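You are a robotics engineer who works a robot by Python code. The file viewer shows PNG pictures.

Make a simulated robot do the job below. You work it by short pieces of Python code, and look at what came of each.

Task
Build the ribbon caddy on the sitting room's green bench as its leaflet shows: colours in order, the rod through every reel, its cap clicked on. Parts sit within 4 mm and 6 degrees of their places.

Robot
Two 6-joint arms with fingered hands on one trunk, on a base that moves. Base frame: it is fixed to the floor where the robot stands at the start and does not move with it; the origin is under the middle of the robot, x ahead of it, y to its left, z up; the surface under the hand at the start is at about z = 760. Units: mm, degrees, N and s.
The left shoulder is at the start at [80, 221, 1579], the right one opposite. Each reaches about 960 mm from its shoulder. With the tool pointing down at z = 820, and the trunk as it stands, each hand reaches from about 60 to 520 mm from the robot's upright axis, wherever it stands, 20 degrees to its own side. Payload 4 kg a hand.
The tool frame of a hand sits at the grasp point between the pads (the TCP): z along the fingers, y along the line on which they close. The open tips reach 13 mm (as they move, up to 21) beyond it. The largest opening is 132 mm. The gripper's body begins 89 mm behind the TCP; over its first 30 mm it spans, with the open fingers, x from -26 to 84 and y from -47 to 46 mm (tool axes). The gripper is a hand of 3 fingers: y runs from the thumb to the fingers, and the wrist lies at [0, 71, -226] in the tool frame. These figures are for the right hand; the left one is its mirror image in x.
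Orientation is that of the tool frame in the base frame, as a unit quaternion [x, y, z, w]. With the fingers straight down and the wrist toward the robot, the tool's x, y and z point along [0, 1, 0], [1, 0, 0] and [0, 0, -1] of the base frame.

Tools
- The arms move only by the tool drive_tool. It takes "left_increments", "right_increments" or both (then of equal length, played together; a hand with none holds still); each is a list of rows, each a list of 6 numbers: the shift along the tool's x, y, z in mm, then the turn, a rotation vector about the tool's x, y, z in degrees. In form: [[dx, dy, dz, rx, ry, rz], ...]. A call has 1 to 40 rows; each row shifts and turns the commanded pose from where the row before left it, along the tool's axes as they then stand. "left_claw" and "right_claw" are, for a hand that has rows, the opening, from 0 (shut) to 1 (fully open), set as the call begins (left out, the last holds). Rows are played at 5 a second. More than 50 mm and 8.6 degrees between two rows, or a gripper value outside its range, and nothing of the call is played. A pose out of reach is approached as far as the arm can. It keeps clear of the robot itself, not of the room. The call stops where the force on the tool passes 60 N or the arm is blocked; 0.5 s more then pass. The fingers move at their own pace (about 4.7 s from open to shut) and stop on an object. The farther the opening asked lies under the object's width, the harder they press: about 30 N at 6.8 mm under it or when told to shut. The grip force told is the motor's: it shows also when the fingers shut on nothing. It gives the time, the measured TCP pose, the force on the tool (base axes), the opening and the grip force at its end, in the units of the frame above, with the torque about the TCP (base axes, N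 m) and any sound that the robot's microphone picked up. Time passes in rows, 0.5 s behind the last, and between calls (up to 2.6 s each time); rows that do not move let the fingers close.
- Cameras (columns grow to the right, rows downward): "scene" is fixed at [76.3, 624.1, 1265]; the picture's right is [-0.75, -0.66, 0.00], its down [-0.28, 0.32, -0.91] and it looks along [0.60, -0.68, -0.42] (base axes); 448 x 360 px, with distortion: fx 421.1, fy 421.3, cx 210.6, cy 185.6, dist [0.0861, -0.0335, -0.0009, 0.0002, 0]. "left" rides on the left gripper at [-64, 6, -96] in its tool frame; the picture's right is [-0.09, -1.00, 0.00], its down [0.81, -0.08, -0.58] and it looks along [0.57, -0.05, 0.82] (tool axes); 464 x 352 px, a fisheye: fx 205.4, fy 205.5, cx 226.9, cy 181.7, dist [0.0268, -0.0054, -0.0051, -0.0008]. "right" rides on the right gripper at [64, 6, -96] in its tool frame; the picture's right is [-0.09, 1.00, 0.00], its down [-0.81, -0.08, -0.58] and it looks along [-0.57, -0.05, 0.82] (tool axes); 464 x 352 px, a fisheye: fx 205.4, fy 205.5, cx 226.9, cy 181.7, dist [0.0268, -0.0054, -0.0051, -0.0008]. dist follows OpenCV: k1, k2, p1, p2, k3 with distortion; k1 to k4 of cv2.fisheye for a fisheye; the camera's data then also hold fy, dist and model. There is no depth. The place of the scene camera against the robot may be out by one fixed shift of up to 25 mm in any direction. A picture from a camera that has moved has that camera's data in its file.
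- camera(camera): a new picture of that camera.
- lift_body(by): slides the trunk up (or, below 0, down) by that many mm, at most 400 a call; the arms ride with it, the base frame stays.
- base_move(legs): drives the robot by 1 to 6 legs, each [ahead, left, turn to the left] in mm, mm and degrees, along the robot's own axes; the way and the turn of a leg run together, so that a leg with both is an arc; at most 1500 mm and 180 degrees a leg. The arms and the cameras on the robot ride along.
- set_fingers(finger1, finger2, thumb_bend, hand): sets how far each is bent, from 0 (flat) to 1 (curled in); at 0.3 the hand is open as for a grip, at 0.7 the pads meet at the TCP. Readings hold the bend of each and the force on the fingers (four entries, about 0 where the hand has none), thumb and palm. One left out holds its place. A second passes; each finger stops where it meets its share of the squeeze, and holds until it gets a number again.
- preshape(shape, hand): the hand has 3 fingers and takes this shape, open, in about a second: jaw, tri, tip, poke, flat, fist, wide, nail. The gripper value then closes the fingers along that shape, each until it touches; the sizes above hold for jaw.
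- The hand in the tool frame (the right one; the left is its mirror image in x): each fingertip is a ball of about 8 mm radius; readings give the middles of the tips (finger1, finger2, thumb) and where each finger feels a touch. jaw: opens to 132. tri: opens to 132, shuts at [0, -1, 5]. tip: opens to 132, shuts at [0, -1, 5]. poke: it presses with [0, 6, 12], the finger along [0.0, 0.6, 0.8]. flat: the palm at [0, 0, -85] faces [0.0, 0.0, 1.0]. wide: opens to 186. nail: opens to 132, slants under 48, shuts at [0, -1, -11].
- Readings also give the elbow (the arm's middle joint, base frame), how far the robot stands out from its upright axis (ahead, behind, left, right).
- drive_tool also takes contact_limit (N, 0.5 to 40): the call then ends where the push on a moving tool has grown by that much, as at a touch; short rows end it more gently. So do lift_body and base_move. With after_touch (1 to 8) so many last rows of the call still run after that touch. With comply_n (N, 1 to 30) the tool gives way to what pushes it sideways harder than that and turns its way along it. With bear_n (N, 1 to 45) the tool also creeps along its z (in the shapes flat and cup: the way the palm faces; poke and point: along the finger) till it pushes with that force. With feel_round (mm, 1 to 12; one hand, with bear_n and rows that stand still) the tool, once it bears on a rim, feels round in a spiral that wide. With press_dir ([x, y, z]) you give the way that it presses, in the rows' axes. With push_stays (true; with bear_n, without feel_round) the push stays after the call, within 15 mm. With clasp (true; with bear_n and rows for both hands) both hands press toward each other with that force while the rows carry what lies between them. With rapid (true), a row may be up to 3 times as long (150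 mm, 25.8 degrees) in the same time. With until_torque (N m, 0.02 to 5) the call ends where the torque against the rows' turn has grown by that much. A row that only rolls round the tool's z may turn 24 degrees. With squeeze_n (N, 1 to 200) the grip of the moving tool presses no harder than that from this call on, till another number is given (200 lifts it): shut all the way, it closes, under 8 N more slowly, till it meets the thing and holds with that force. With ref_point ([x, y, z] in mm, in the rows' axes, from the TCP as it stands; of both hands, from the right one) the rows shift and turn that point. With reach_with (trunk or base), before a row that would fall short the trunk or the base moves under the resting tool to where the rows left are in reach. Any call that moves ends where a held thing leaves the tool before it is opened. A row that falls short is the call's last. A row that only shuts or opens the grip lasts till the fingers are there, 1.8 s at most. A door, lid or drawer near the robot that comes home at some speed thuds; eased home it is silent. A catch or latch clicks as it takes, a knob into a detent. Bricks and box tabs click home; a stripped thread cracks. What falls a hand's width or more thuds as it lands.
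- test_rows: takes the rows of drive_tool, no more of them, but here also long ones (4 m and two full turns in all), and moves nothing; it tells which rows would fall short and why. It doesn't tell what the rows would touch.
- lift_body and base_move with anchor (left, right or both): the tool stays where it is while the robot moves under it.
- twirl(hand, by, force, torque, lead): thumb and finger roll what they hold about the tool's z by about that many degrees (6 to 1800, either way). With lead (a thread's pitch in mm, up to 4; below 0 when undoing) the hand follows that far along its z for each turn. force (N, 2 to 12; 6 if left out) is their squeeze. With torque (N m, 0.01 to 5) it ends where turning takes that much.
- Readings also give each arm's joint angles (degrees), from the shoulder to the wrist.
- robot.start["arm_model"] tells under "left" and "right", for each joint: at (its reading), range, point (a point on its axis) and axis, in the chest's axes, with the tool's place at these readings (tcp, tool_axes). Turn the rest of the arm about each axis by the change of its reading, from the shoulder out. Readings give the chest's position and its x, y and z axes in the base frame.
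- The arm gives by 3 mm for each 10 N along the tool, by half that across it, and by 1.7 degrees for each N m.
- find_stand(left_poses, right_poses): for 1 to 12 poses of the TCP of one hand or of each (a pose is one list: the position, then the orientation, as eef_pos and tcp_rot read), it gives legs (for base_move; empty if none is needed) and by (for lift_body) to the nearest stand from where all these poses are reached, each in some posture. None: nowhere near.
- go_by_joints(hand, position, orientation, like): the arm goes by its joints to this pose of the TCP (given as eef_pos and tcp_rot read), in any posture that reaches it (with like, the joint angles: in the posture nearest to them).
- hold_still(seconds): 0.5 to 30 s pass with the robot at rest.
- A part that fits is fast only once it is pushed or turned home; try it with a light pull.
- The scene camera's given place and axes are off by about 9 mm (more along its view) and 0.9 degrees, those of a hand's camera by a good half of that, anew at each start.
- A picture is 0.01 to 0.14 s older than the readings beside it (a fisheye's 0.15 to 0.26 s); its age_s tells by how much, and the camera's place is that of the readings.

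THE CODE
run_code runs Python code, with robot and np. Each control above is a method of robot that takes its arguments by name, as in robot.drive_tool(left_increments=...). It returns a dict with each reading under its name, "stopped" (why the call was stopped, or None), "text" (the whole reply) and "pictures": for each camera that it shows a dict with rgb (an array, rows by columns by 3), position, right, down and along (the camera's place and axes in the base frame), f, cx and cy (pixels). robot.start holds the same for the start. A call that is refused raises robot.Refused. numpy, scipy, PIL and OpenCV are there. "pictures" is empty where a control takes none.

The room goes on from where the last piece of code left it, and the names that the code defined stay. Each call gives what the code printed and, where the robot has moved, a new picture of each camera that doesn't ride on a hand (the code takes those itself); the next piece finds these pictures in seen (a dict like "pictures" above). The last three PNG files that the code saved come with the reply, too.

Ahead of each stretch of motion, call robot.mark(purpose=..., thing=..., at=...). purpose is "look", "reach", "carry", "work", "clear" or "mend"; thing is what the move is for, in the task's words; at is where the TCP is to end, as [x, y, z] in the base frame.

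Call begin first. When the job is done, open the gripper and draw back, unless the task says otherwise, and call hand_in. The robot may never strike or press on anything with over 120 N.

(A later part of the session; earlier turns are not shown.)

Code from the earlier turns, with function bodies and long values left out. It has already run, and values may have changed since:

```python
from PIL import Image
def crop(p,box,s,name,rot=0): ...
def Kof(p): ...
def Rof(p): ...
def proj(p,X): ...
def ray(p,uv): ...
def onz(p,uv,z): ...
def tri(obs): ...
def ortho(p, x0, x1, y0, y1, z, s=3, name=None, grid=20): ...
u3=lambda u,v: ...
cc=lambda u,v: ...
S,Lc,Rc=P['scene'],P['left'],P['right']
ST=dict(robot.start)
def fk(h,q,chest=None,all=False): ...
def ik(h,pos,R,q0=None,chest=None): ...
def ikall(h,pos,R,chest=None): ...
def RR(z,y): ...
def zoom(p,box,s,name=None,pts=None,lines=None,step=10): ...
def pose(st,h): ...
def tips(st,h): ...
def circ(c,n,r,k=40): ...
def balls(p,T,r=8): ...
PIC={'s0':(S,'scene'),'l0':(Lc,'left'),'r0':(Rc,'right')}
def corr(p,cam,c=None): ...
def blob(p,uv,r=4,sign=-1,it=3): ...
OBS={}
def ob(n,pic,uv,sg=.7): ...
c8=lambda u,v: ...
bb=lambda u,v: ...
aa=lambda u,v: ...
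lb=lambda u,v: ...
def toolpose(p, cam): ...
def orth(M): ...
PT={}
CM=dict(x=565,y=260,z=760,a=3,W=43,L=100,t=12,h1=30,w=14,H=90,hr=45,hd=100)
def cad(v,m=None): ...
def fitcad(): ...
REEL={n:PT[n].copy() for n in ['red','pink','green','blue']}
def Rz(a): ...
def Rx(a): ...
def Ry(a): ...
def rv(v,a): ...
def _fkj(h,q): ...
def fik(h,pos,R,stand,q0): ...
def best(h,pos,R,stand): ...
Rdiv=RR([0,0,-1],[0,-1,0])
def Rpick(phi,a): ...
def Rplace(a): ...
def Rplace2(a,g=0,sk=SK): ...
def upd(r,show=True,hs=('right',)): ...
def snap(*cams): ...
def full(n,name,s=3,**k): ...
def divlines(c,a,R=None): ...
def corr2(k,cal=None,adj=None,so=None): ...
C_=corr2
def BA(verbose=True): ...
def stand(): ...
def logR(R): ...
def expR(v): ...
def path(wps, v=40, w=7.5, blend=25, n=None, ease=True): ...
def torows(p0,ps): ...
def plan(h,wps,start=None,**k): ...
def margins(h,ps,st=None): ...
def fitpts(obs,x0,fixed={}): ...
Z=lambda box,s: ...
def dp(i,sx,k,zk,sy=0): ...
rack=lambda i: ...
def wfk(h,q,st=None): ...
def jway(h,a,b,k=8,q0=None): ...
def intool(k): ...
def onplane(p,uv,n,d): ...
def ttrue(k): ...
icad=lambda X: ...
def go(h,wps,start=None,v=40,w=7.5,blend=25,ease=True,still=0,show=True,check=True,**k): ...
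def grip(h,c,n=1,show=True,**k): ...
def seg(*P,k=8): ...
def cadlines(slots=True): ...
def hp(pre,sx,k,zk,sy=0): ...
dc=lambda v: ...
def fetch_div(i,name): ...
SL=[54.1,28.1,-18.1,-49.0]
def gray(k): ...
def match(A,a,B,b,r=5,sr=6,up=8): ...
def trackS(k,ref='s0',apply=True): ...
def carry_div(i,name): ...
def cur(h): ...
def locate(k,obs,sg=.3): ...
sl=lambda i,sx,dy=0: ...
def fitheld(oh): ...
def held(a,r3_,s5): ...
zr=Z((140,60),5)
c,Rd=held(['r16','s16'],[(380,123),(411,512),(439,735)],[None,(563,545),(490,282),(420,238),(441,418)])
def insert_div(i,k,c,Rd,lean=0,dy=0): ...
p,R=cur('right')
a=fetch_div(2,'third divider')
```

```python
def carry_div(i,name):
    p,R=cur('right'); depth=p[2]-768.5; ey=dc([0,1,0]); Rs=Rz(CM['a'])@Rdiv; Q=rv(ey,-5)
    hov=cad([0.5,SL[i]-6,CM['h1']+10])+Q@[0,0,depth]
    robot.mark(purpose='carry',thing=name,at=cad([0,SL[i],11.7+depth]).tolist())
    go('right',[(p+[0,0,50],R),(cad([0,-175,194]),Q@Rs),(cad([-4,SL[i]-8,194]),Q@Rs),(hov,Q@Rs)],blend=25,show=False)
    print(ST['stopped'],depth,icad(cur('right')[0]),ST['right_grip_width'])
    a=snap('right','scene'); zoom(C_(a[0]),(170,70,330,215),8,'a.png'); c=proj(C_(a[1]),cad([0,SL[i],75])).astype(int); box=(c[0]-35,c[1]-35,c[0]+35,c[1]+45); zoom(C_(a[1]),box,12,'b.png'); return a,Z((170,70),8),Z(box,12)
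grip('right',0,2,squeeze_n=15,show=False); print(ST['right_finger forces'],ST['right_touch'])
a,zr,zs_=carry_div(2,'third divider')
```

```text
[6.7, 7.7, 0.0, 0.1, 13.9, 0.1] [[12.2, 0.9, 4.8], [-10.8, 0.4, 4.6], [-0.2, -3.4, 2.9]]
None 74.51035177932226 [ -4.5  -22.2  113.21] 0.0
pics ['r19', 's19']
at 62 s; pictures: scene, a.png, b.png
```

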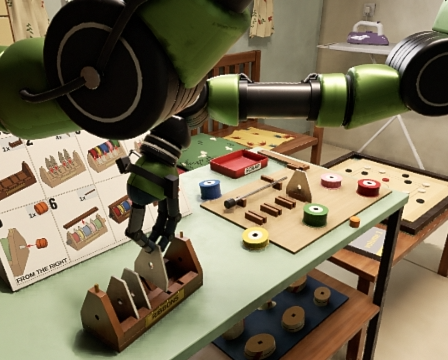

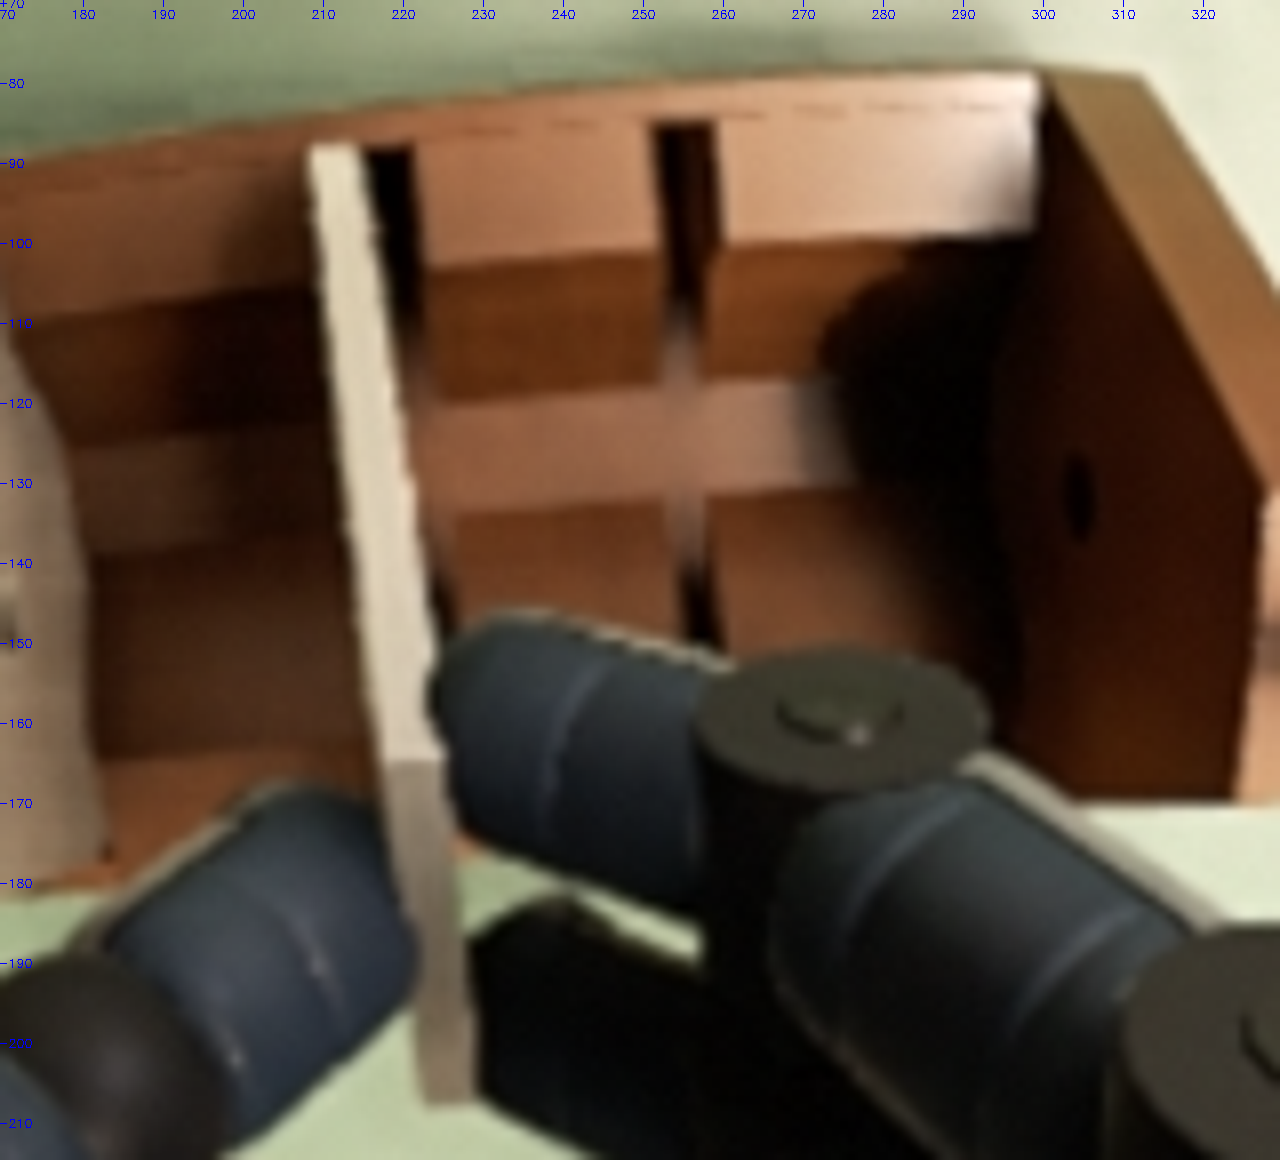

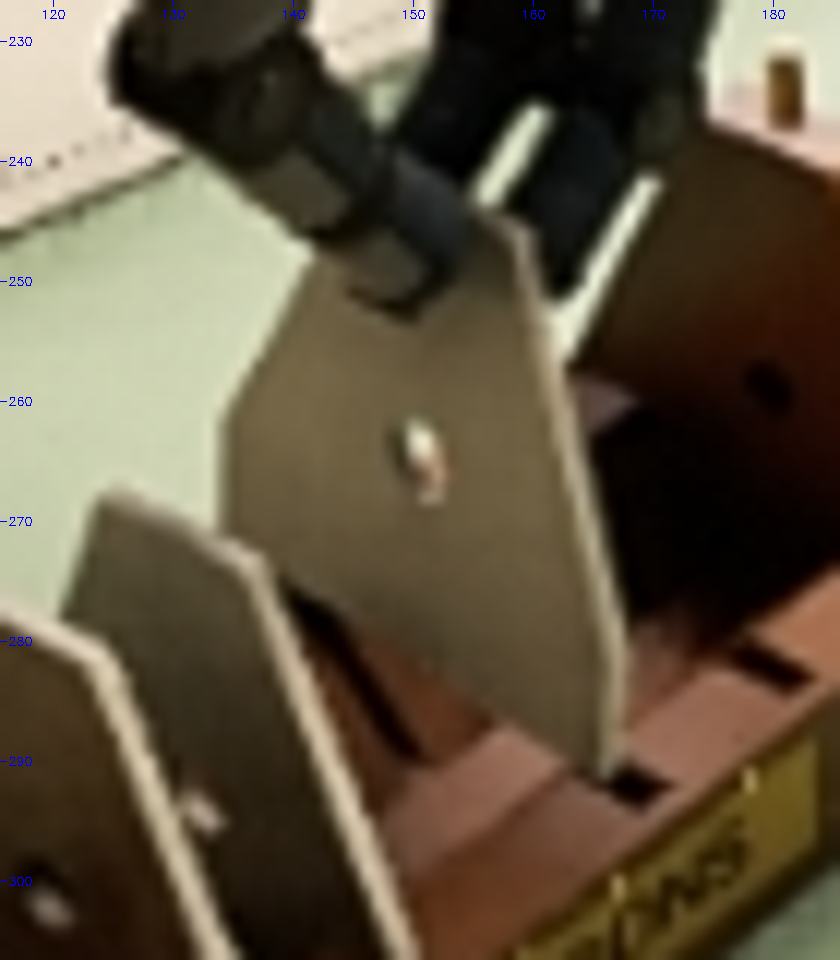

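```python
locate(a[0],[(zr(682,121),sl(3,1)),(zr(417,145),sl(2,1,-3.15)),(zr(1079,497),cad([0,-CM['L']+CM['t'],CM['hr']])),(zr(1142,76),cad([CM['W'],-CM['L'],CM['h1']])),(zr(1236,801),cad([-CM['w'],-CM['L']+CM['t'],CM['H']]))])
c,Rd=held(a,[(333,142),(413,759),(452,1105)],[(607,778),(617,660),(517,222),None,(422,460)])
print(icad(onz(C_(a[0]),[zr(682,121),zr(417,145)],CM['z']+CM['h1'])))
insert_div(2,a[0],c,Rd,0,dy=0.8)
```

```text
adj [-0.61 -0.12 -0.54  0.01 -0.01  0.02] res [ 0.  -0.1 -0.5 -0.1  0.4  0.1  0.2  0.3 -0.2 -0.1]
{'hx': 568.4, 'hy': 250.2, 'hz': 801.0, 'ha': 3.5, 'hrx': 5.4, 'hry': -5.1} rms 0.29
near [-36.48 -12.25  36.33] far [ 41.99 -14.18  43.24] top [ -4.07 -20.24 115.35]
[[ 39.86 -48.95  31.01]
 [ 39.76 -21.65  31.01]]
clock: 65.9
right_eef_pos: [566.3, 242.1, 846.9]
right_tcp_rot: [0.999, 0.049, -0.009, -0.002]
right_wrist_force: [-0.3, -1.0, 2.5]
right_ft_torque: [-0.03, -0.03, 0.0]
right_grip_width: 0.0
right_grasp_force: 15.0
right_bend: [0.71, 0.71, 0.69]
right_finger forces: [6.7, 7.3, 0.0, 0.1, 13.6, 0.0]
right_fingertips: [[12.0, 6.5, 4.7], [-12.6, 6.1, 6.6], [-0.7, -9.9, 4.3]]
right_touch: [[11.6, 0.6, 4.9], [-11.1, -0.6, 5.1], [-0.6, -3.3, 3.7]]
right_joint angles: [-35.6, 26.5, 0.0, 55.3, 38.6, -65.1, 108.8]
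right joints allow a turn about the tool's z of: [40.0, -50.0]
robot x, y, heading: [62.0, 77.3, 0.0]
chest position: [65.2, 81.7, 1478.1]
pics ['r20', 's20']
caddy [564.66 263.17   4.38] 10 0.01
tcp [ -0.04 -21.07  85.53] top [ -0.1  -19.89  86.94]
at 66 s; pictures: scene, a.png, c.png
```

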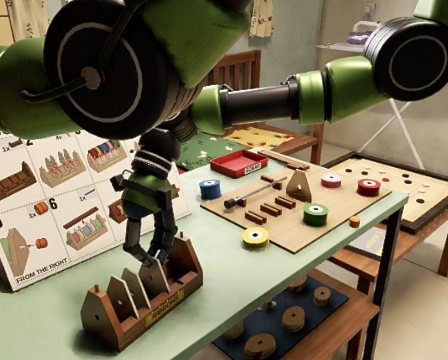

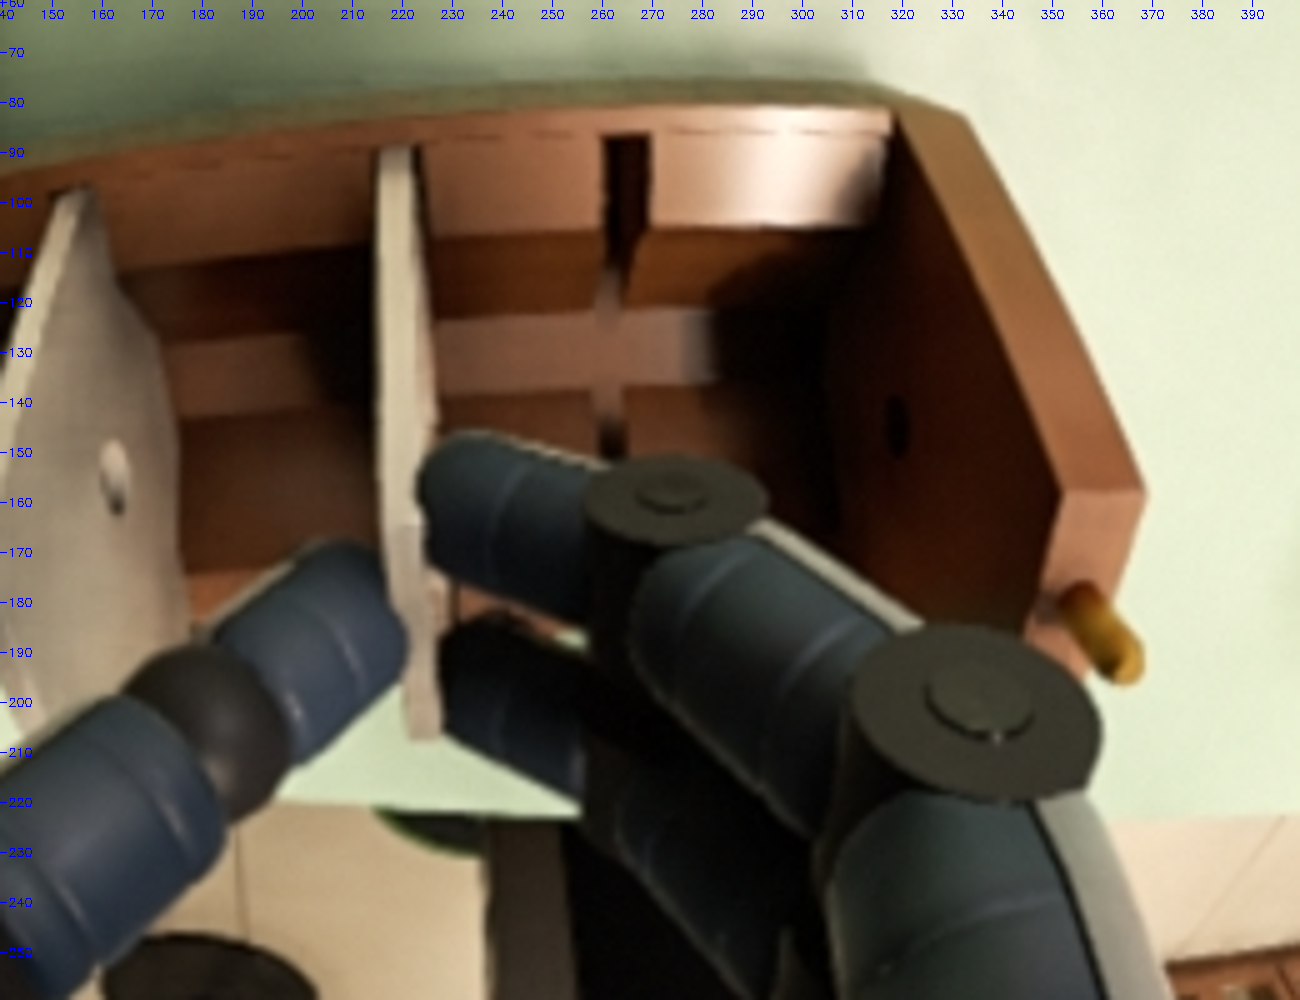

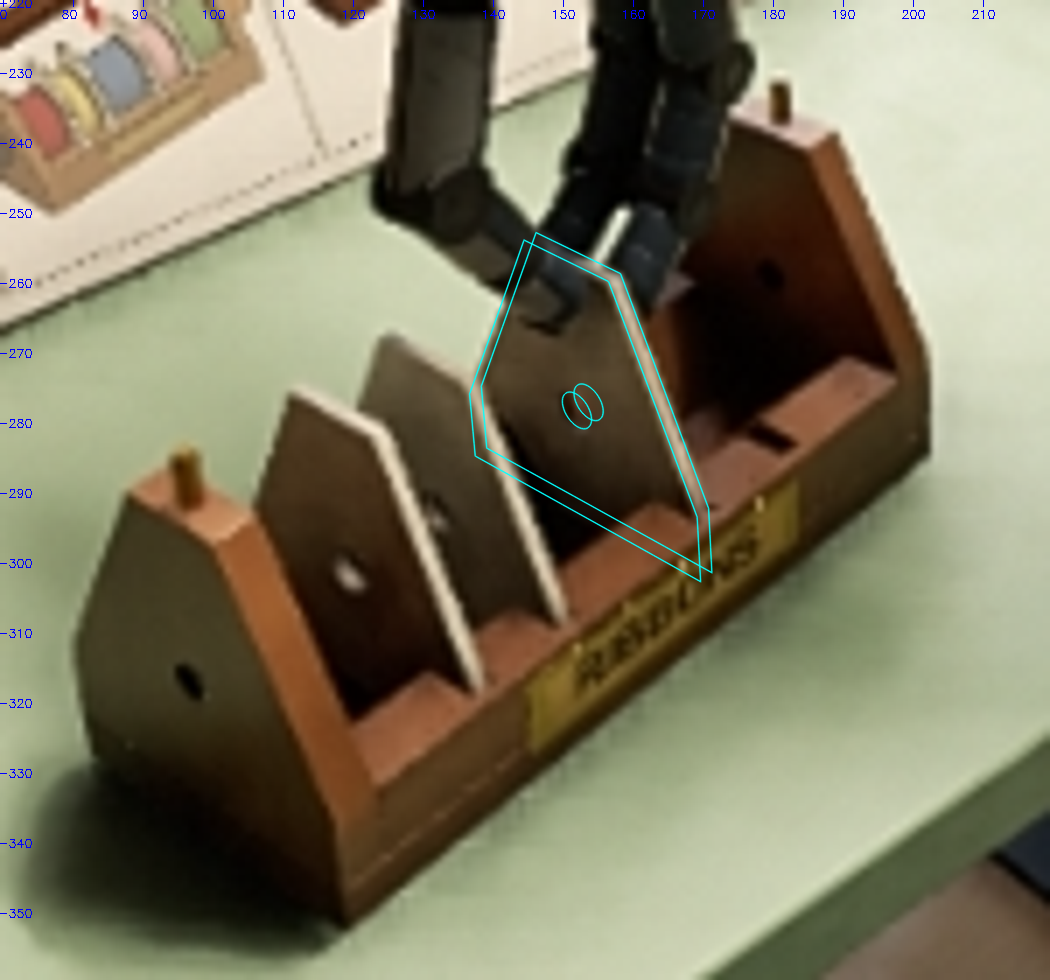

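```python
p,R=cur('right')
robot.mark(purpose='clear',thing='third divider',at=(p+[0,0,14]).tolist())
grip('right',0.07,1,show=False); print(ST['right_grip_width'],ST['right_finger forces'],ST['right_wrist_force'])
a=fetch_div(3,'fourth divider'); trackS(a[1]); import shutil; shutil.copy('a.png','d.png')
grip('right',0,2,squeeze_n=15,show=False); print(ST['right_finger forces'],ST['right_touch'])
if min(ST['right_finger forces'][:2])>4: a,zr,zs_=carry_div(3,'fourth divider')
```

```text
8.6 [0.0, 0.1, 0.0, 0.0, 0.0, 0.1] [0.5, -0.4, 0.1]
None [ 575.15 -248.9   840.8 ] [ 577.24 -248.11  842.42]
pics ['r21', 's21']
caddy [564.73 263.12   4.42] 15 0.06
[5.8, 8.5, 0.1, 0.0, 13.7, 0.0] [[11.5, 0.6, 4.6], [-10.2, 1.1, 5.6], [-0.3, -3.1, 3.8]]
None 73.42261833802945 [ -3.38 -54.65 115.38] 0.1
pics ['r22', 's22']
at 78 s; pictures: scene, d.png, a.png, b.png
```

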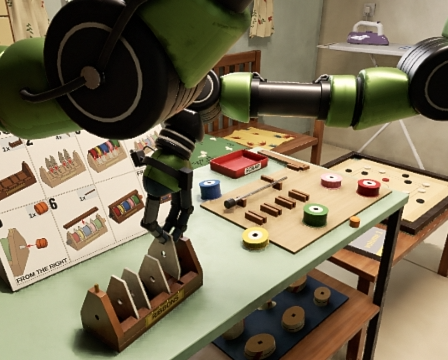

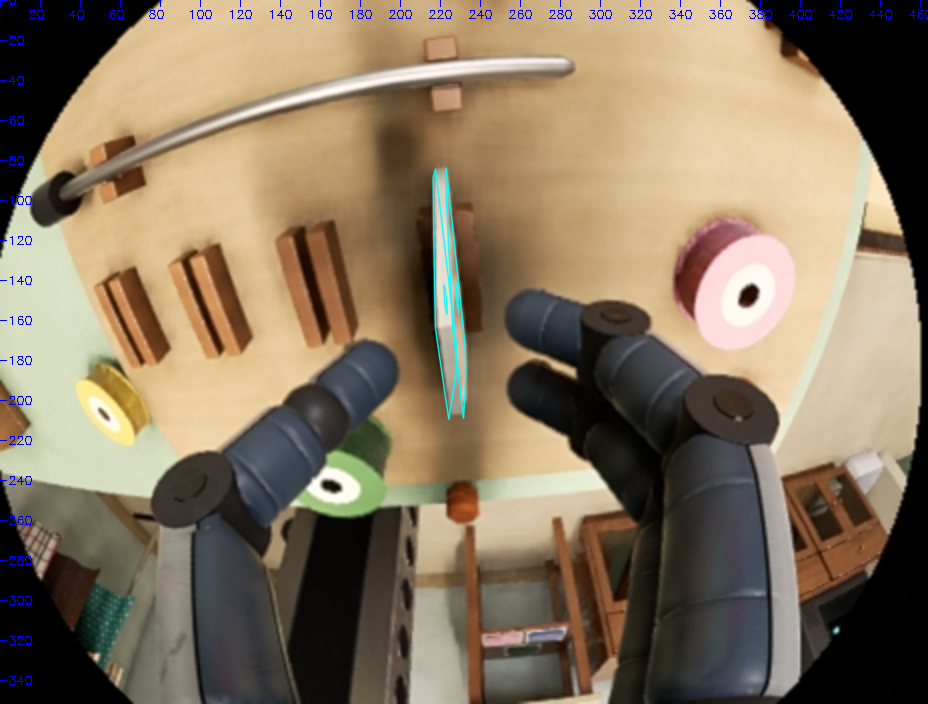

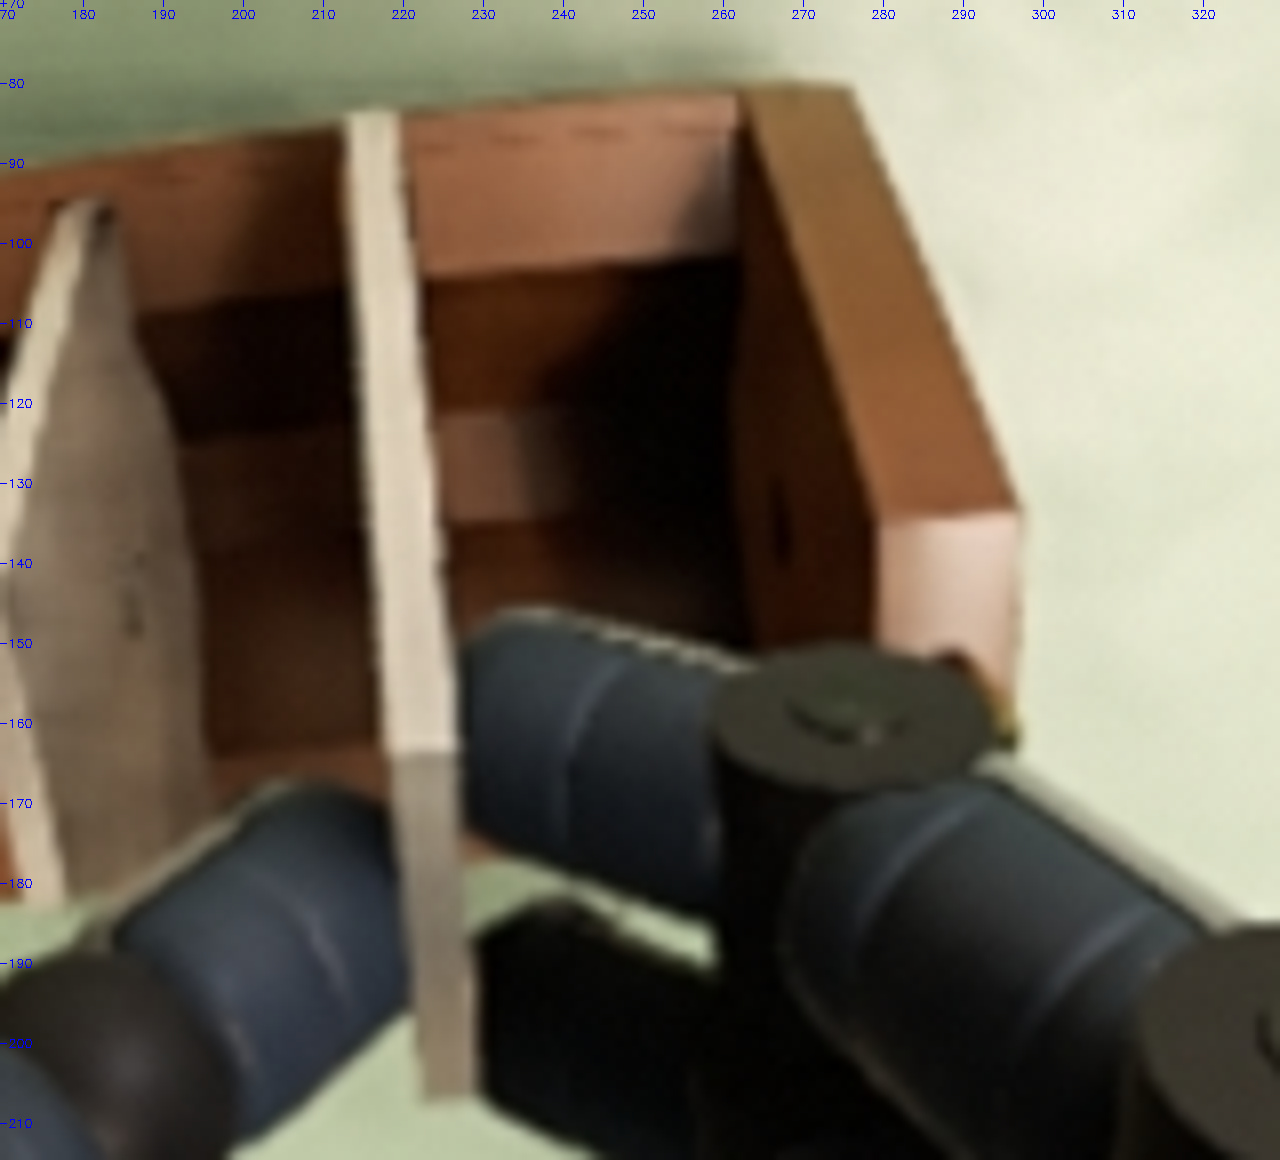

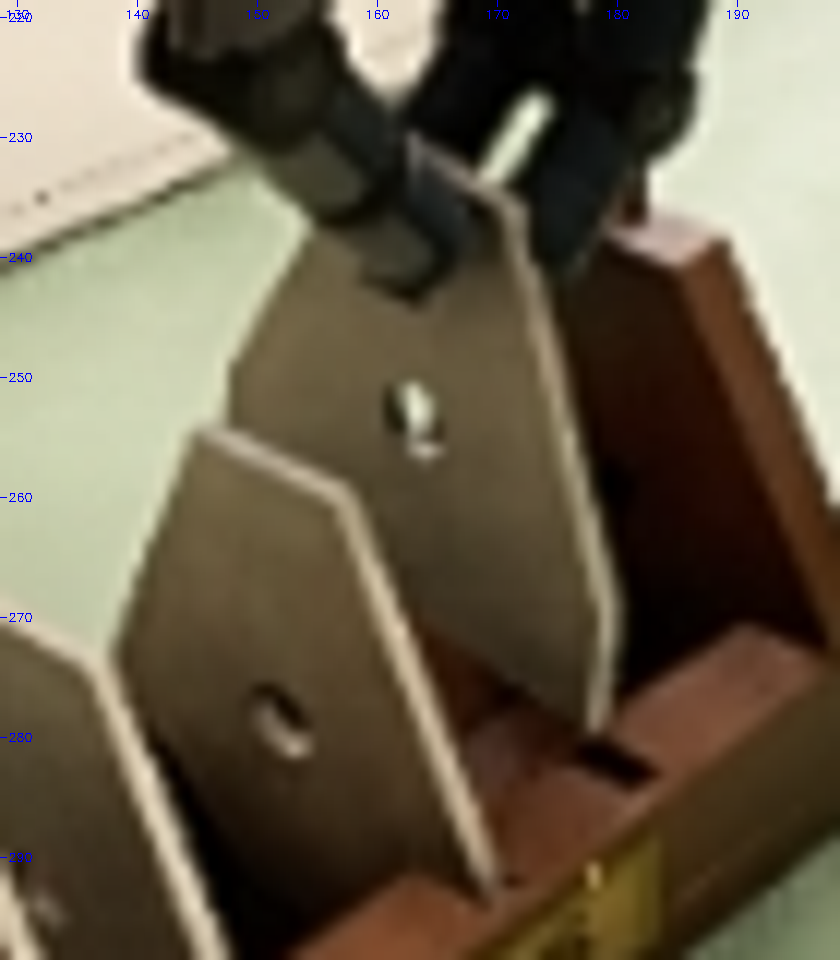

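```python
locate(a[0],[(zr(415,156),sl(3,1,-3.15)),(zr(781,525),cad([0,-CM['L']+CM['t'],CM['hr']])),(zr(851,87),cad([CM['W'],-CM['L'],CM['h1']])),(zr(877,516),cad([CM['w'],-CM['L']+CM['t'],CM['H']])),(zr(1022,508),cad([CM['w'],-CM['L'],CM['H']]))])
c,Rd=held(a,[(372,110),(422,751),(452,1101)],[(597,735),(610,615),(512,200),(415,140),(414,408)])
print(icad(onz(C_(a[0]),[zr(415,165)],CM['z']+CM['h1'])))
insert_div(3,a[0],c,Rd,0,dy=0.3)
```

```text
adj [-0.43 -0.28  0.21 -0.01  0.   -0.  ] res [-1.5 -0.   0.5 -0.1  0.3  0.6 -0.  -0.1 -0.2 -0.1]
{'hx': 575.2, 'hy': 215.0, 'hz': 803.1, 'ha': 2.4, 'hrx': 3.4, 'hry': -6.5} rms 0.75
near [-32.39 -47.14  37.44] far [ 45.83 -50.49  46.38] top [ -2.09 -53.02 117.48]
[ 38.8  -53.25  31.01]
clock: 81.9
right_eef_pos: [566.7, 213.2, 845.3]
right_tcp_rot: [0.998, 0.06, -0.022, 0.0]
right_wrist_force: [-0.5, -0.3, 4.6]
right_ft_torque: [-0.02, -0.06, 0.0]
right_grip_width: 0.1
right_grasp_force: 14.9
right_bend: [0.7, 0.71, 0.69]
right_finger forces: [7.4, 8.8, 0.0, 0.0, 15.8, 0.0]
right_fingertips: [[12.9, 6.6, 5.1], [-11.6, 6.8, 5.0], [0.0, -9.0, 3.6]]
right_touch: [[12.4, 1.9, 5.0], [-10.7, 0.0, 4.9], [0.1, -2.3, 3.9]]
right_joint angles: [-32.7, 24.7, 0.0, 57.8, 39.3, -69.5, 106.9]
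right joints allow a turn about the tool's z of: [50.0, -50.0]
robot x, y, heading: [62.0, 77.3, 0.0]
chest position: [63.8, 79.2, 1479.2]
pics ['r23', 's23']
caddy [564.56 263.15   4.26] 10 0.11
tcp [ -1.71 -50.2   84.46] top [ -0.39 -49.4   86.98]
at 82 s; pictures: scene, a.png, c.png
```

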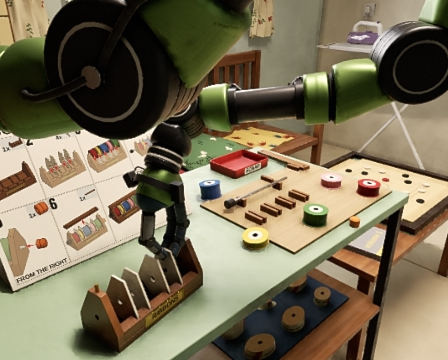

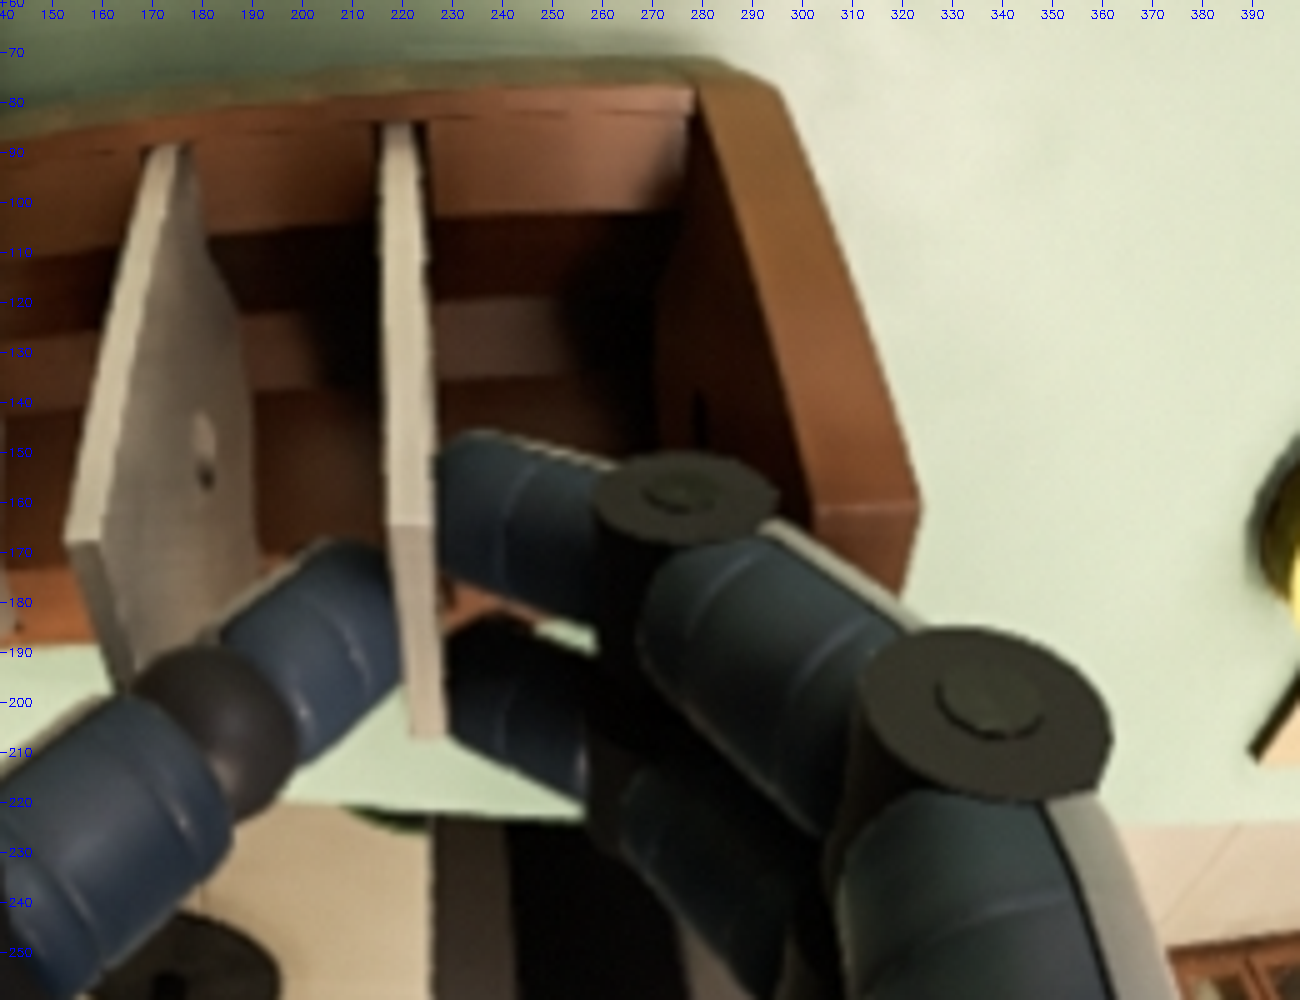

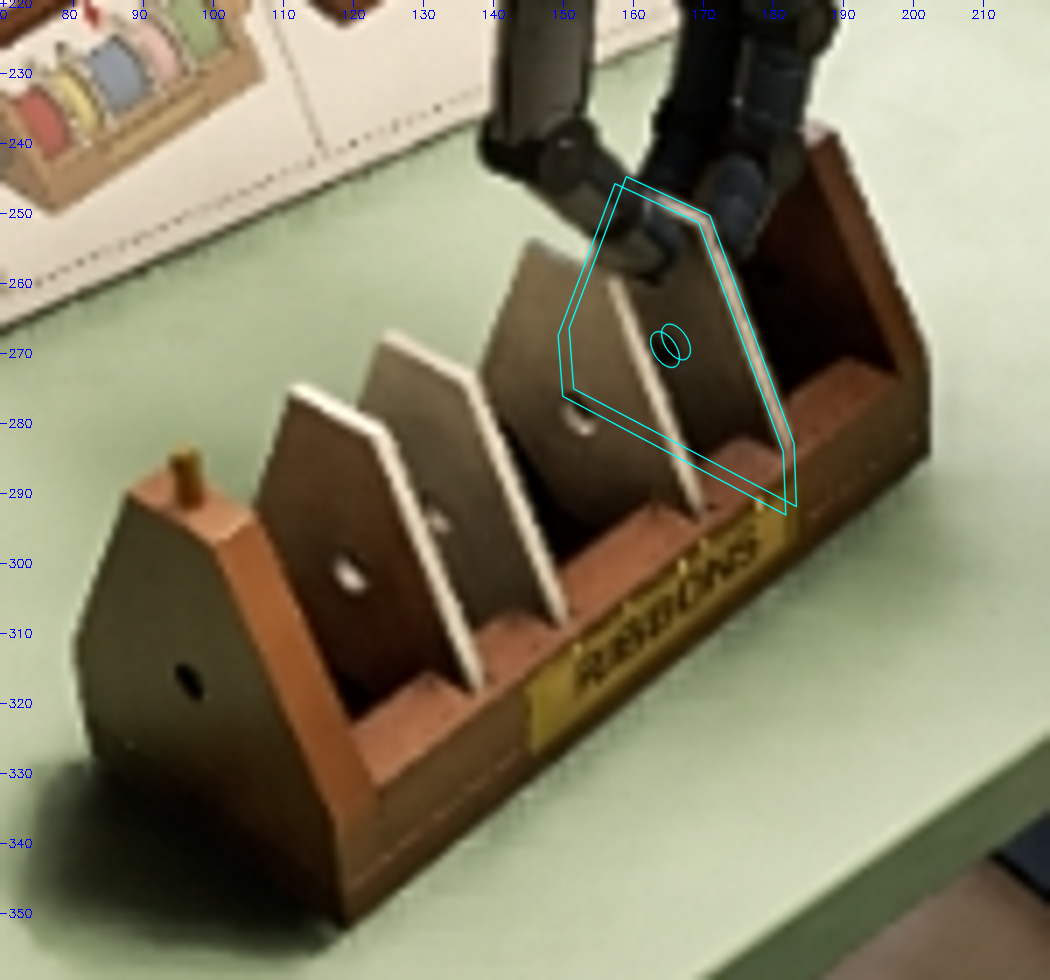

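```python
u2=lambda u,v:((u+.5)/2-.5,(v+.5)/2-.5)
for k,l in {'r14':[('green',(546,470)),('pink',(876,293)),('red',(851,417)),('yellow',(233,406))],'r18':[('green',(436,482)),('pink',(822,297)),('red',(801,433)),('yellow',(161,411))],'r21':[('green',(331,486)),('pink',(748,295)),('yellow',(104,413))]}.items():
    for n,uv in l: ob(n,k,blob(PIC[k][0],u2(*uv),7 if n in('pink','green') else 5),.5)
BA(False)
for n in REEL: print(n,PT[n])
RW={'red':28,'pink':23,'green':33,'blue':38,'yellow':18}
RN={n:np.array([0,0,1.]) for n in REEL}
RN['yellow']=rv(Rz(-5)@[1,0,0],-6.5)@[0,0,1]; RN['blue']=rv(Rz(-5)@[0,1,0],7)@[0,0,1]
for n in REEL: REEL[n]=PT[n].copy()
def reellines(top,n,w,r=28): return [circ(top,n,r),circ(top-w*np.array(n),n,r),circ(top,n,5)]
def tile(k,X,half,s,lines=None):
    c=proj(C_(k),X).round().astype(int); return zoom(C_(k),(c[0]-half,c[1]-half,c[0]+half,c[1]+half),s,lines=lines)
rowsI=[]
for n,ks in [('pink',('r14','r18','r21','s0')),('red',('r3','r14','r5','s0')),('green',('r1','r14','r18','s3'))]:
    rowsI.append(np.hstack([tile(k,REEL[n]-[0,0,10],*((20,8) if k[0]=='s' else (40,4)),reellines(REEL[n],RN[n],RW[n])) for k in ks]))
Image.fromarray(np.vstack(rowsI)).save('a.png'); rowsI=[]
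for n,ks in [('yellow',('r3','r14','r6','s0')),('blue',('r0','r1','s0','s3'))]:
    rowsI.append(np.hstack([tile(k,REEL[n]-[0,0,10],*((20,8) if k[0]=='s' else (32,5)),reellines(REEL[n],RN[n],RW[n])) for k in ks]))
Image.fromarray(np.vstack(rowsI)).save('b.png')
```

```text
scene [-6.52  0.55 19.54 -0.16 -1.12 -0.15] +- [2.83 3.66 1.99 0.24 0.17 0.16]
left [-6.09  1.57 -8.15 -0.17  0.03  0.38] +- [1.05 0.8  0.93 0.28 0.25 0.18]
right [ 0.84 -4.78  8.14  0.15 -0.23  0.43] +- [0.39 0.38 0.59 0.14 0.11 0.1 ]
rms 0.5266895039957261 {0: array([ 0.96, -0.86,  0.1 ]), 1: array([3.75, 3.49, 0.13])}
  out r3 red [-1.09 -0.7 ]
red [ 462.08 -391.75  797.87]
pink [ 555.38 -373.63  791.76]
green [ 487.32 -168.79  801.68]
blue [ 762.5  -113.11  800.06]
yellow [540.34 -13.53 782.45]
at 82 s; pictures: a.png, b.png
```

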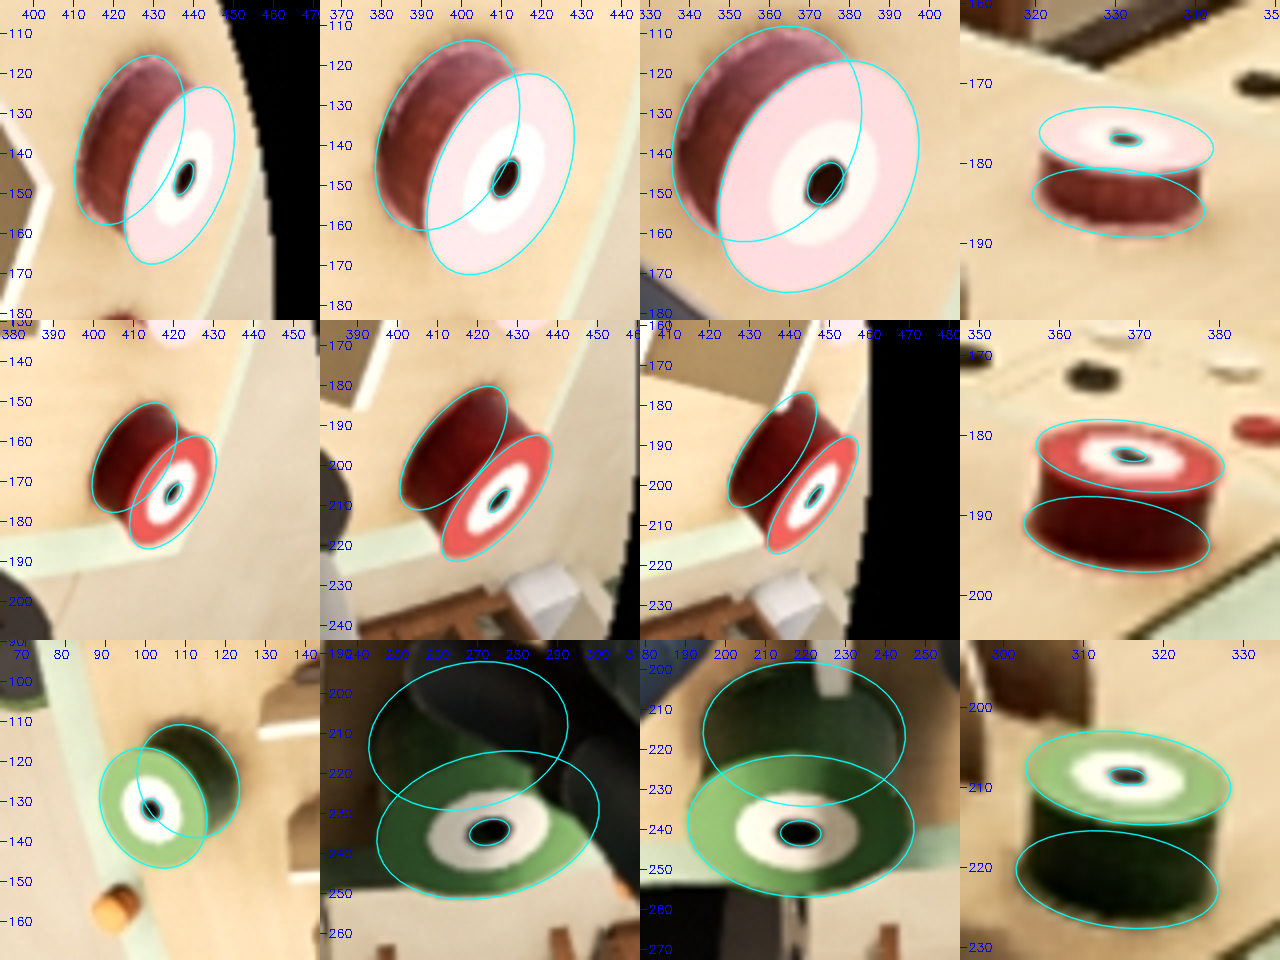

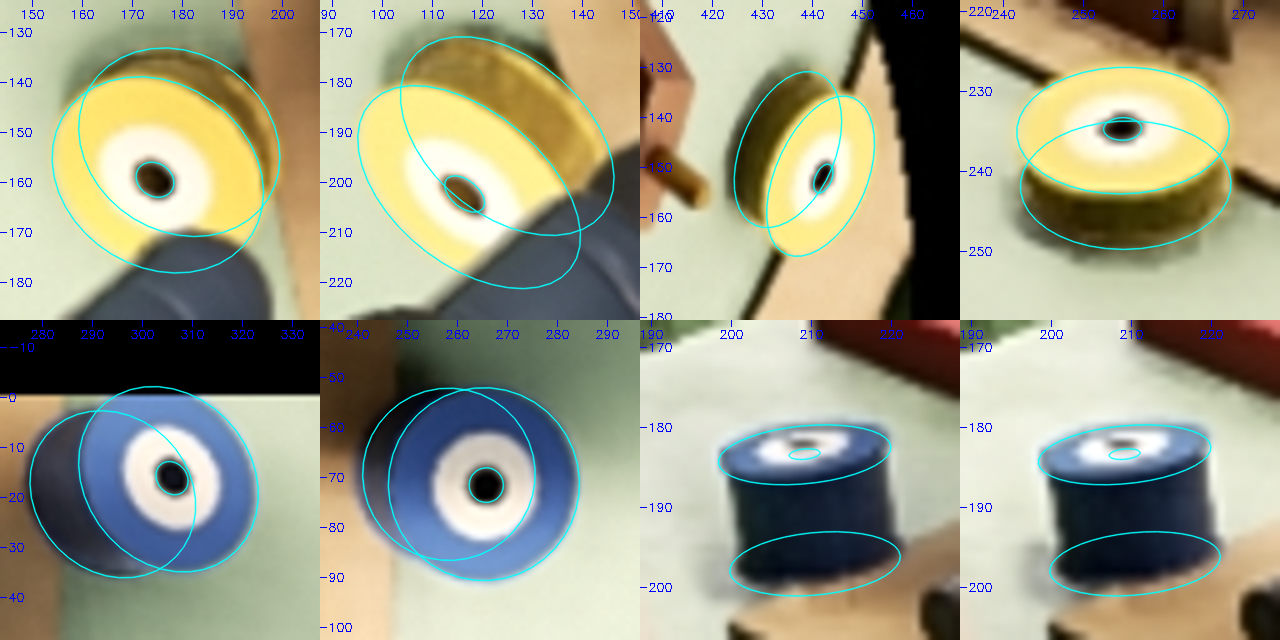

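```python
OBS['blue']['s0']=(209.1,182.0,.4); REEL['blue']=tri([(C_(k),o[:2]) for k,o in OBS['blue'].items()])[0]; print(REEL['blue'])
trackS('s21')
BAY={'red':(CM['L']-CM['t']+SL[0]+2)/2,'yellow':(SL[0]+SL[1])/2,'blue':(SL[1]+SL[2])/2,'pink':(SL[2]+SL[3])/2,'green':(-CM['L']+CM['t']+SL[3]-2)/2}; print(BAY)
def align(a,b):
    v=np.cross(a,b); s=np.linalg.norm(v)
    return np.eye(3) if s<1e-9 else rv(v,np.degrees(np.arctan2(s,np.dot(a,b))))
GP=np.array([0,-1,4.7])
def pickpose(n,phi,a,zc):
    R=align([0,0,1],RN[n])@Rpick(phi,a); return REEL[n]-RN[n]*(RW[n]-zc)-R@GP,R
def placepose(n,a,g,zc,h):
    R=Rplace2(a,g,0); return cad([0,BAY[n]-(zc-RW[n]/2),CM['hr']+h])-R@GP,R
def handballs(op,mir=1):
    t=op/2+8; B=[]
    for x,s in((12,1),(-12,1),(0,-1)):
        d=np.interp(t,[8,23,75],[26,38,76]); k=np.interp(t,[8,23,75],[42,47,64]); dz=np.interp(t,[8,23,75],[-11,-13,-18]); kz=np.interp(t,[8,23,75],[-42,-45,-52])
        P=seg([x,s*t,5],[x,s*d,dz],[x,s*k,kz],[x,s*24,-98],k=7); B+=[np.r_[p,r] for p,r in zip(P,np.r_[np.linspace(8,8.5,7),np.linspace(9,10,7),[11]*7])]
    B+=[[0,y,-114,26] for y in(-20,0,20)]+[[0,5,-140,42],[0,30,-175,45],[0,71,-226,50],[68,6,-103,18],[45,6,-125,15],[-35,25,-135,18]]
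    B=np.array(B,float); B[:,0]*=mir; return B
def sd_poly(P,V):
    d=np.full(len(P),1e9); ins=np.ones(len(P),bool)
    for a,b in zip(V,np.roll(V,-1,0)):
        e=b-a; t=np.clip((P-a)@e/(e@e),0,1); d=np.minimum(d,np.linalg.norm(P-a-t[:,None]*e,axis=1)); ins&=(e[0]*(P-a)[:,1]-e[1]*(P-a)[:,0])>0
    return np.where(ins,-d,d)
def sd_prism(Q,V,y0,y1):
    a=sd_poly(Q[:,[0,2]],np.array(V,float)); b=np.maximum(y0-Q[:,1],Q[:,1]-y1)
    return np.where((a>0)|(b>0),np.hypot(np.maximum(a,0),np.maximum(b,0)),np.maximum(a,b))
def clear_cad(p,R,op,mir=1):
    B=handballs(op,mir); Q=icad(B[:,:3]@R.T+p); D={}
    for i,y in enumerate(SL): D['d%d'%(i+1)]=sd_prism(Q,[(39.4,12),(39.4,31),(14.2,88),(-14.2,88),(-39.4,31),(-39.4,12)],y-2,y+2)
    for s in(-1,1):
        D['wall%d'%s]=sd_prism(Q,[(43.3,0),(43.3,31),(14.2,87.3),(-14.2,87.3),(-43.3,31),(-43.3,0)],s*93.7-5.8,s*93.7+5.8)
        D['dowel%d'%s]=sd_prism(Q,[(3,80),(3,100),(-3,100),(-3,80)],s*93.7-3,s*93.7+3)
    D['trough']=sd_prism(Q,[(43.3,0),(43.3,31),(-43.3,31),(-43.3,0)],-99,99); D['bench']=Q[:,2]
    k=min(D,key=lambda k:(D[k]-B[:,3]).min()); i=(D[k]-B[:,3]).argmin(); return round(float((D[k]-B[:,3])[i]),1),k,B[i,:3].round().tolist()
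PL={'green':(-20,48,18),'pink':(-40,58,15.7),'blue':(0,45,20),'yellow':(0,58,15.7),'red':(-45,50,17)}
for n,(phi,a_,zc) in PL.items():
    print(n)
    for g in (10,20):
        print('  g',g,[(h,)+clear_cad(*placepose(n,a_,g,zc,h),56)[:2] for h in (4,8,12,16,20)])
    for cz in (1460,1440,1420):
        st=(57,80,0,cz); print('  ',cz,'pick',[(ph,round(best('right',*pickpose(n,ph,a_,zc),st)[1])) for ph in(-60,-40,-20,0,20)],'place',[round(best('right',*placepose(n,a_,18,zc,h),st)[1]) for h in(8,90)])
```

```text
[ 761.76 -113.07  803.7 ]
caddy [564.72 263.12   4.42] 15 0.08
{'red': np.float64(71.95191426768282), 'yellow': 41.1, 'blue': 5.0, 'pink': -33.55, 'green': np.float64(-69.40191426768283)}
green
  g 10 [(4, 0.0, 'wall-1'), (8, 1.2, 'wall-1'), (12, 2.5, 'wall-1'), (16, 3.8, 'wall-1'), (20, 5.1, 'wall-1')]
  g 20 [(4, -3.1, 'trough'), (8, 0.9, 'trough'), (12, 2.8, 'wall-1'), (16, 4.1, 'wall-1'), (20, 5.2, 'wall-1')]
   1460 pick [(-60, 1), (-40, 14), (-20, 31), (0, 43), (20, 40)] place [22, 10]
   1440 pick [(-60, -2), (-40, 11), (-20, 30), (0, 41), (20, 39)] place [19, 7]
   1420 pick [(-60, -4), (-40, 9), (-20, 28), (0, 40), (20, 38)] place [16, 5]
pink
  g 10 [(4, -2.7, 'd4'), (8, -1.3, 'd4'), (12, 0.2, 'd4'), (16, 1.7, 'd4'), (20, 3.1, 'd4')]
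  g 20 [(4, -4.3, 'd4'), (8, -3.3, 'd4'), (12, -2.2, 'd4'), (16, -1.0, 'd4'), (20, 0.4, 'd4')]
   1460 pick [(-60, 23), (-40, 38), (-20, 57), (0, 61), (20, 38)] place [8, 14]
   1440 pick [(-60, 20), (-40, 36), (-20, 55), (0, 59), (20, 38)] place [22, 11]
   1420 pick [(-60, 18), (-40, 34), (-20, 53), (0, 55), (20, 38)] place [20, 9]
blue
  g 10 [(4, 2.8, 'trough'), (8, 4.9, 'd3'), (12, 6.0, 'd3'), (16, 7.2, 'd3'), (20, 8.3, 'd3')]
  g 20 [(4, -3.1, 'trough'), (8, 0.9, 'trough'), (12, 4.9, 'trough'), (16, 8.4, 'd3'), (20, 9.3, 'd3')]
   1460 pick [(-60, -99), (-40, -99), (-20, -99), (0, 28), (20, 37)] place [25, 17]
   1440 pick [(-60, -99), (-40, -99), (-20, 10), (0, 36), (20, 43)] place [26, 14]
   1420 pick [(-60, -99), (-40, -99), (-20, 23), (0, 42), (20, 49)] place [23, 12]
yellow
  g 10 [(4, -16.9, 'dowel-1'), (8, -13.0, 'dowel-1'), (12, -9.0, 'dowel-1'), (16, -5.0, 'dowel-1'), (20, -1.1, 'dowel-1')]
  g 20 [(4, -13.6, 'dowel-1'), (8, -10.4, 'dowel-1'), (12, -7.1, 'dowel-1'), (16, -4.3, 'dowel-1'), (20, -2.8, 'd2')]
   1460 pick [(-60, 2), (-40, 4), (-20, 12), (0, 26), (20, 44)] place [-99, 22]
   1440 pick [(-60, -3), (-40, 0), (-20, 9), (0, 24), (20, 42)] place [0, 19]
   1420 pick [(-60, -8), (-40, -3), (-20, 7), (0, 22), (20, 40)] place [19, 17]
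red
  g 10 [(4, -1.0, 'd1'), (8, 0.2, 'd1'), (12, 1.4, 'd1'), (16, 2.8, 'd1'), (20, 4.2, 'd1')]
  g 20 [(4, -3.1, 'trough'), (8, 0.0, 'd1'), (12, 1.3, 'd1'), (16, 2.2, 'd1'), (20, 3.3, 'd1')]
   1460 pick [(-60, 28), (-40, 49), (-20, 49), (0, 50), (20, -6)] place [-99, 24]
   1440 pick [(-60, 26), (-40, 47), (-20, 48), (0, 49), (20, -2)] place [10, 22]
   1420 pick [(-60, 24), (-40, 45), (-20, 47), (0, 47), (20, 2)] place [22, 19]
at 82 s; pictures: none, as the robot has not moved
```

```python
p,R=cur('right')
robot.mark(purpose='clear',thing='fourth divider',at=(p+[0,0,14]).tolist())
upd(robot.set_fingers(hand='right',finger1=0.67,finger2=0.67,thumb_bend=0.68),False); print(ST['right_fingertips'],ST['right_finger forces'],ST['right_wrist_force'])
go('right',[(p+[0,0,14],R)],v=10,show=False)
n='green'; PL[n]=(-25,48,18); gp,gR=pickpose(n,*PL[n]); p,R=cur('right')
robot.mark(purpose='reach',thing='green reel',at=gp.tolist())
go('right',[(p+[0,-5,55],R),(gp+[0,0,95],gR)],right_claw=0.6,show=False)
a=snap('right','scene'); trackS(a[1]); full(a[0],'a.png',2,lines=reellines(REEL[n],RN[n],RW[n]))
upd(robot.lift_body(by=-48))
a=snap('right','scene'); full(a[0],'b.png',3,lines=reellines(REEL[n],RN[n],RW[n])+balls(C_(a[0]),tips(ST,'right'))); print(cur('right')[0]-gp)
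B=handballs(80); p,R=cur('right'); full(a[1],'c.png',3,lines=[circ(R@b[:3]+p,R@b[:3]+p-S['position'],b[3]) for b in B[-9:]])
```

```text
[[12.2, 11.6, 7.0], [-11.9, 12.3, 5.3], [-0.2, -12.4, 3.8]] [0.0, 0.2, 0.0, 0.1, 0.1, 0.0] [0.5, 0.0, 1.0]
right hand would fall short: row 10, 11, 12, 13, 14, 15, 16, 17, 18, 19, 20, 21, 22, 23 (row 10: joint 5 at its end (1 is at the shoulder); short by 15.0 mm and 6.0 degrees; another posture of the arm reaches the last pose; with reach_with the robot looks for a place from which the rows are in reach)
right fingertips at the last pose, as now bent (base frame): [[486.0, -152.0, 873.0], [503.0, -160.0, 888.0], [483.0, -179.0, 881.0]] ([41, 37, 31, 25, 20, 14, 9, 5, 0, -4, -7, -10, -12, -13, -14, -14, -12, -10, -6, -2, 4, 10, 16, 19], array([-23., -18.,   0., 105., -54., -96., -27.]))
Traceback (most recent call last):
  File "code47", line 8, in <module>
    go('right',[(p+[0,-5,55],R),(gp+[0,0,95],gR)],right_claw=0.6,show=False)
    ~~^^^^^^^^^^^^^^^^^^^^^^^^^^^^^^^^^^^^^^^^^^^^^^^^^^^^^^^^^^^^^^^^^^^^^^
  File "code20", line 6, in go
    if 'fall short' in t: print(t,margins(h,ps)); raise RuntimeError('short')
                                                  ^^^^^^^^^^^^^^^^^^^^^^^^^^^
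RuntimeError: short
at 84 s; pictures: scene
```

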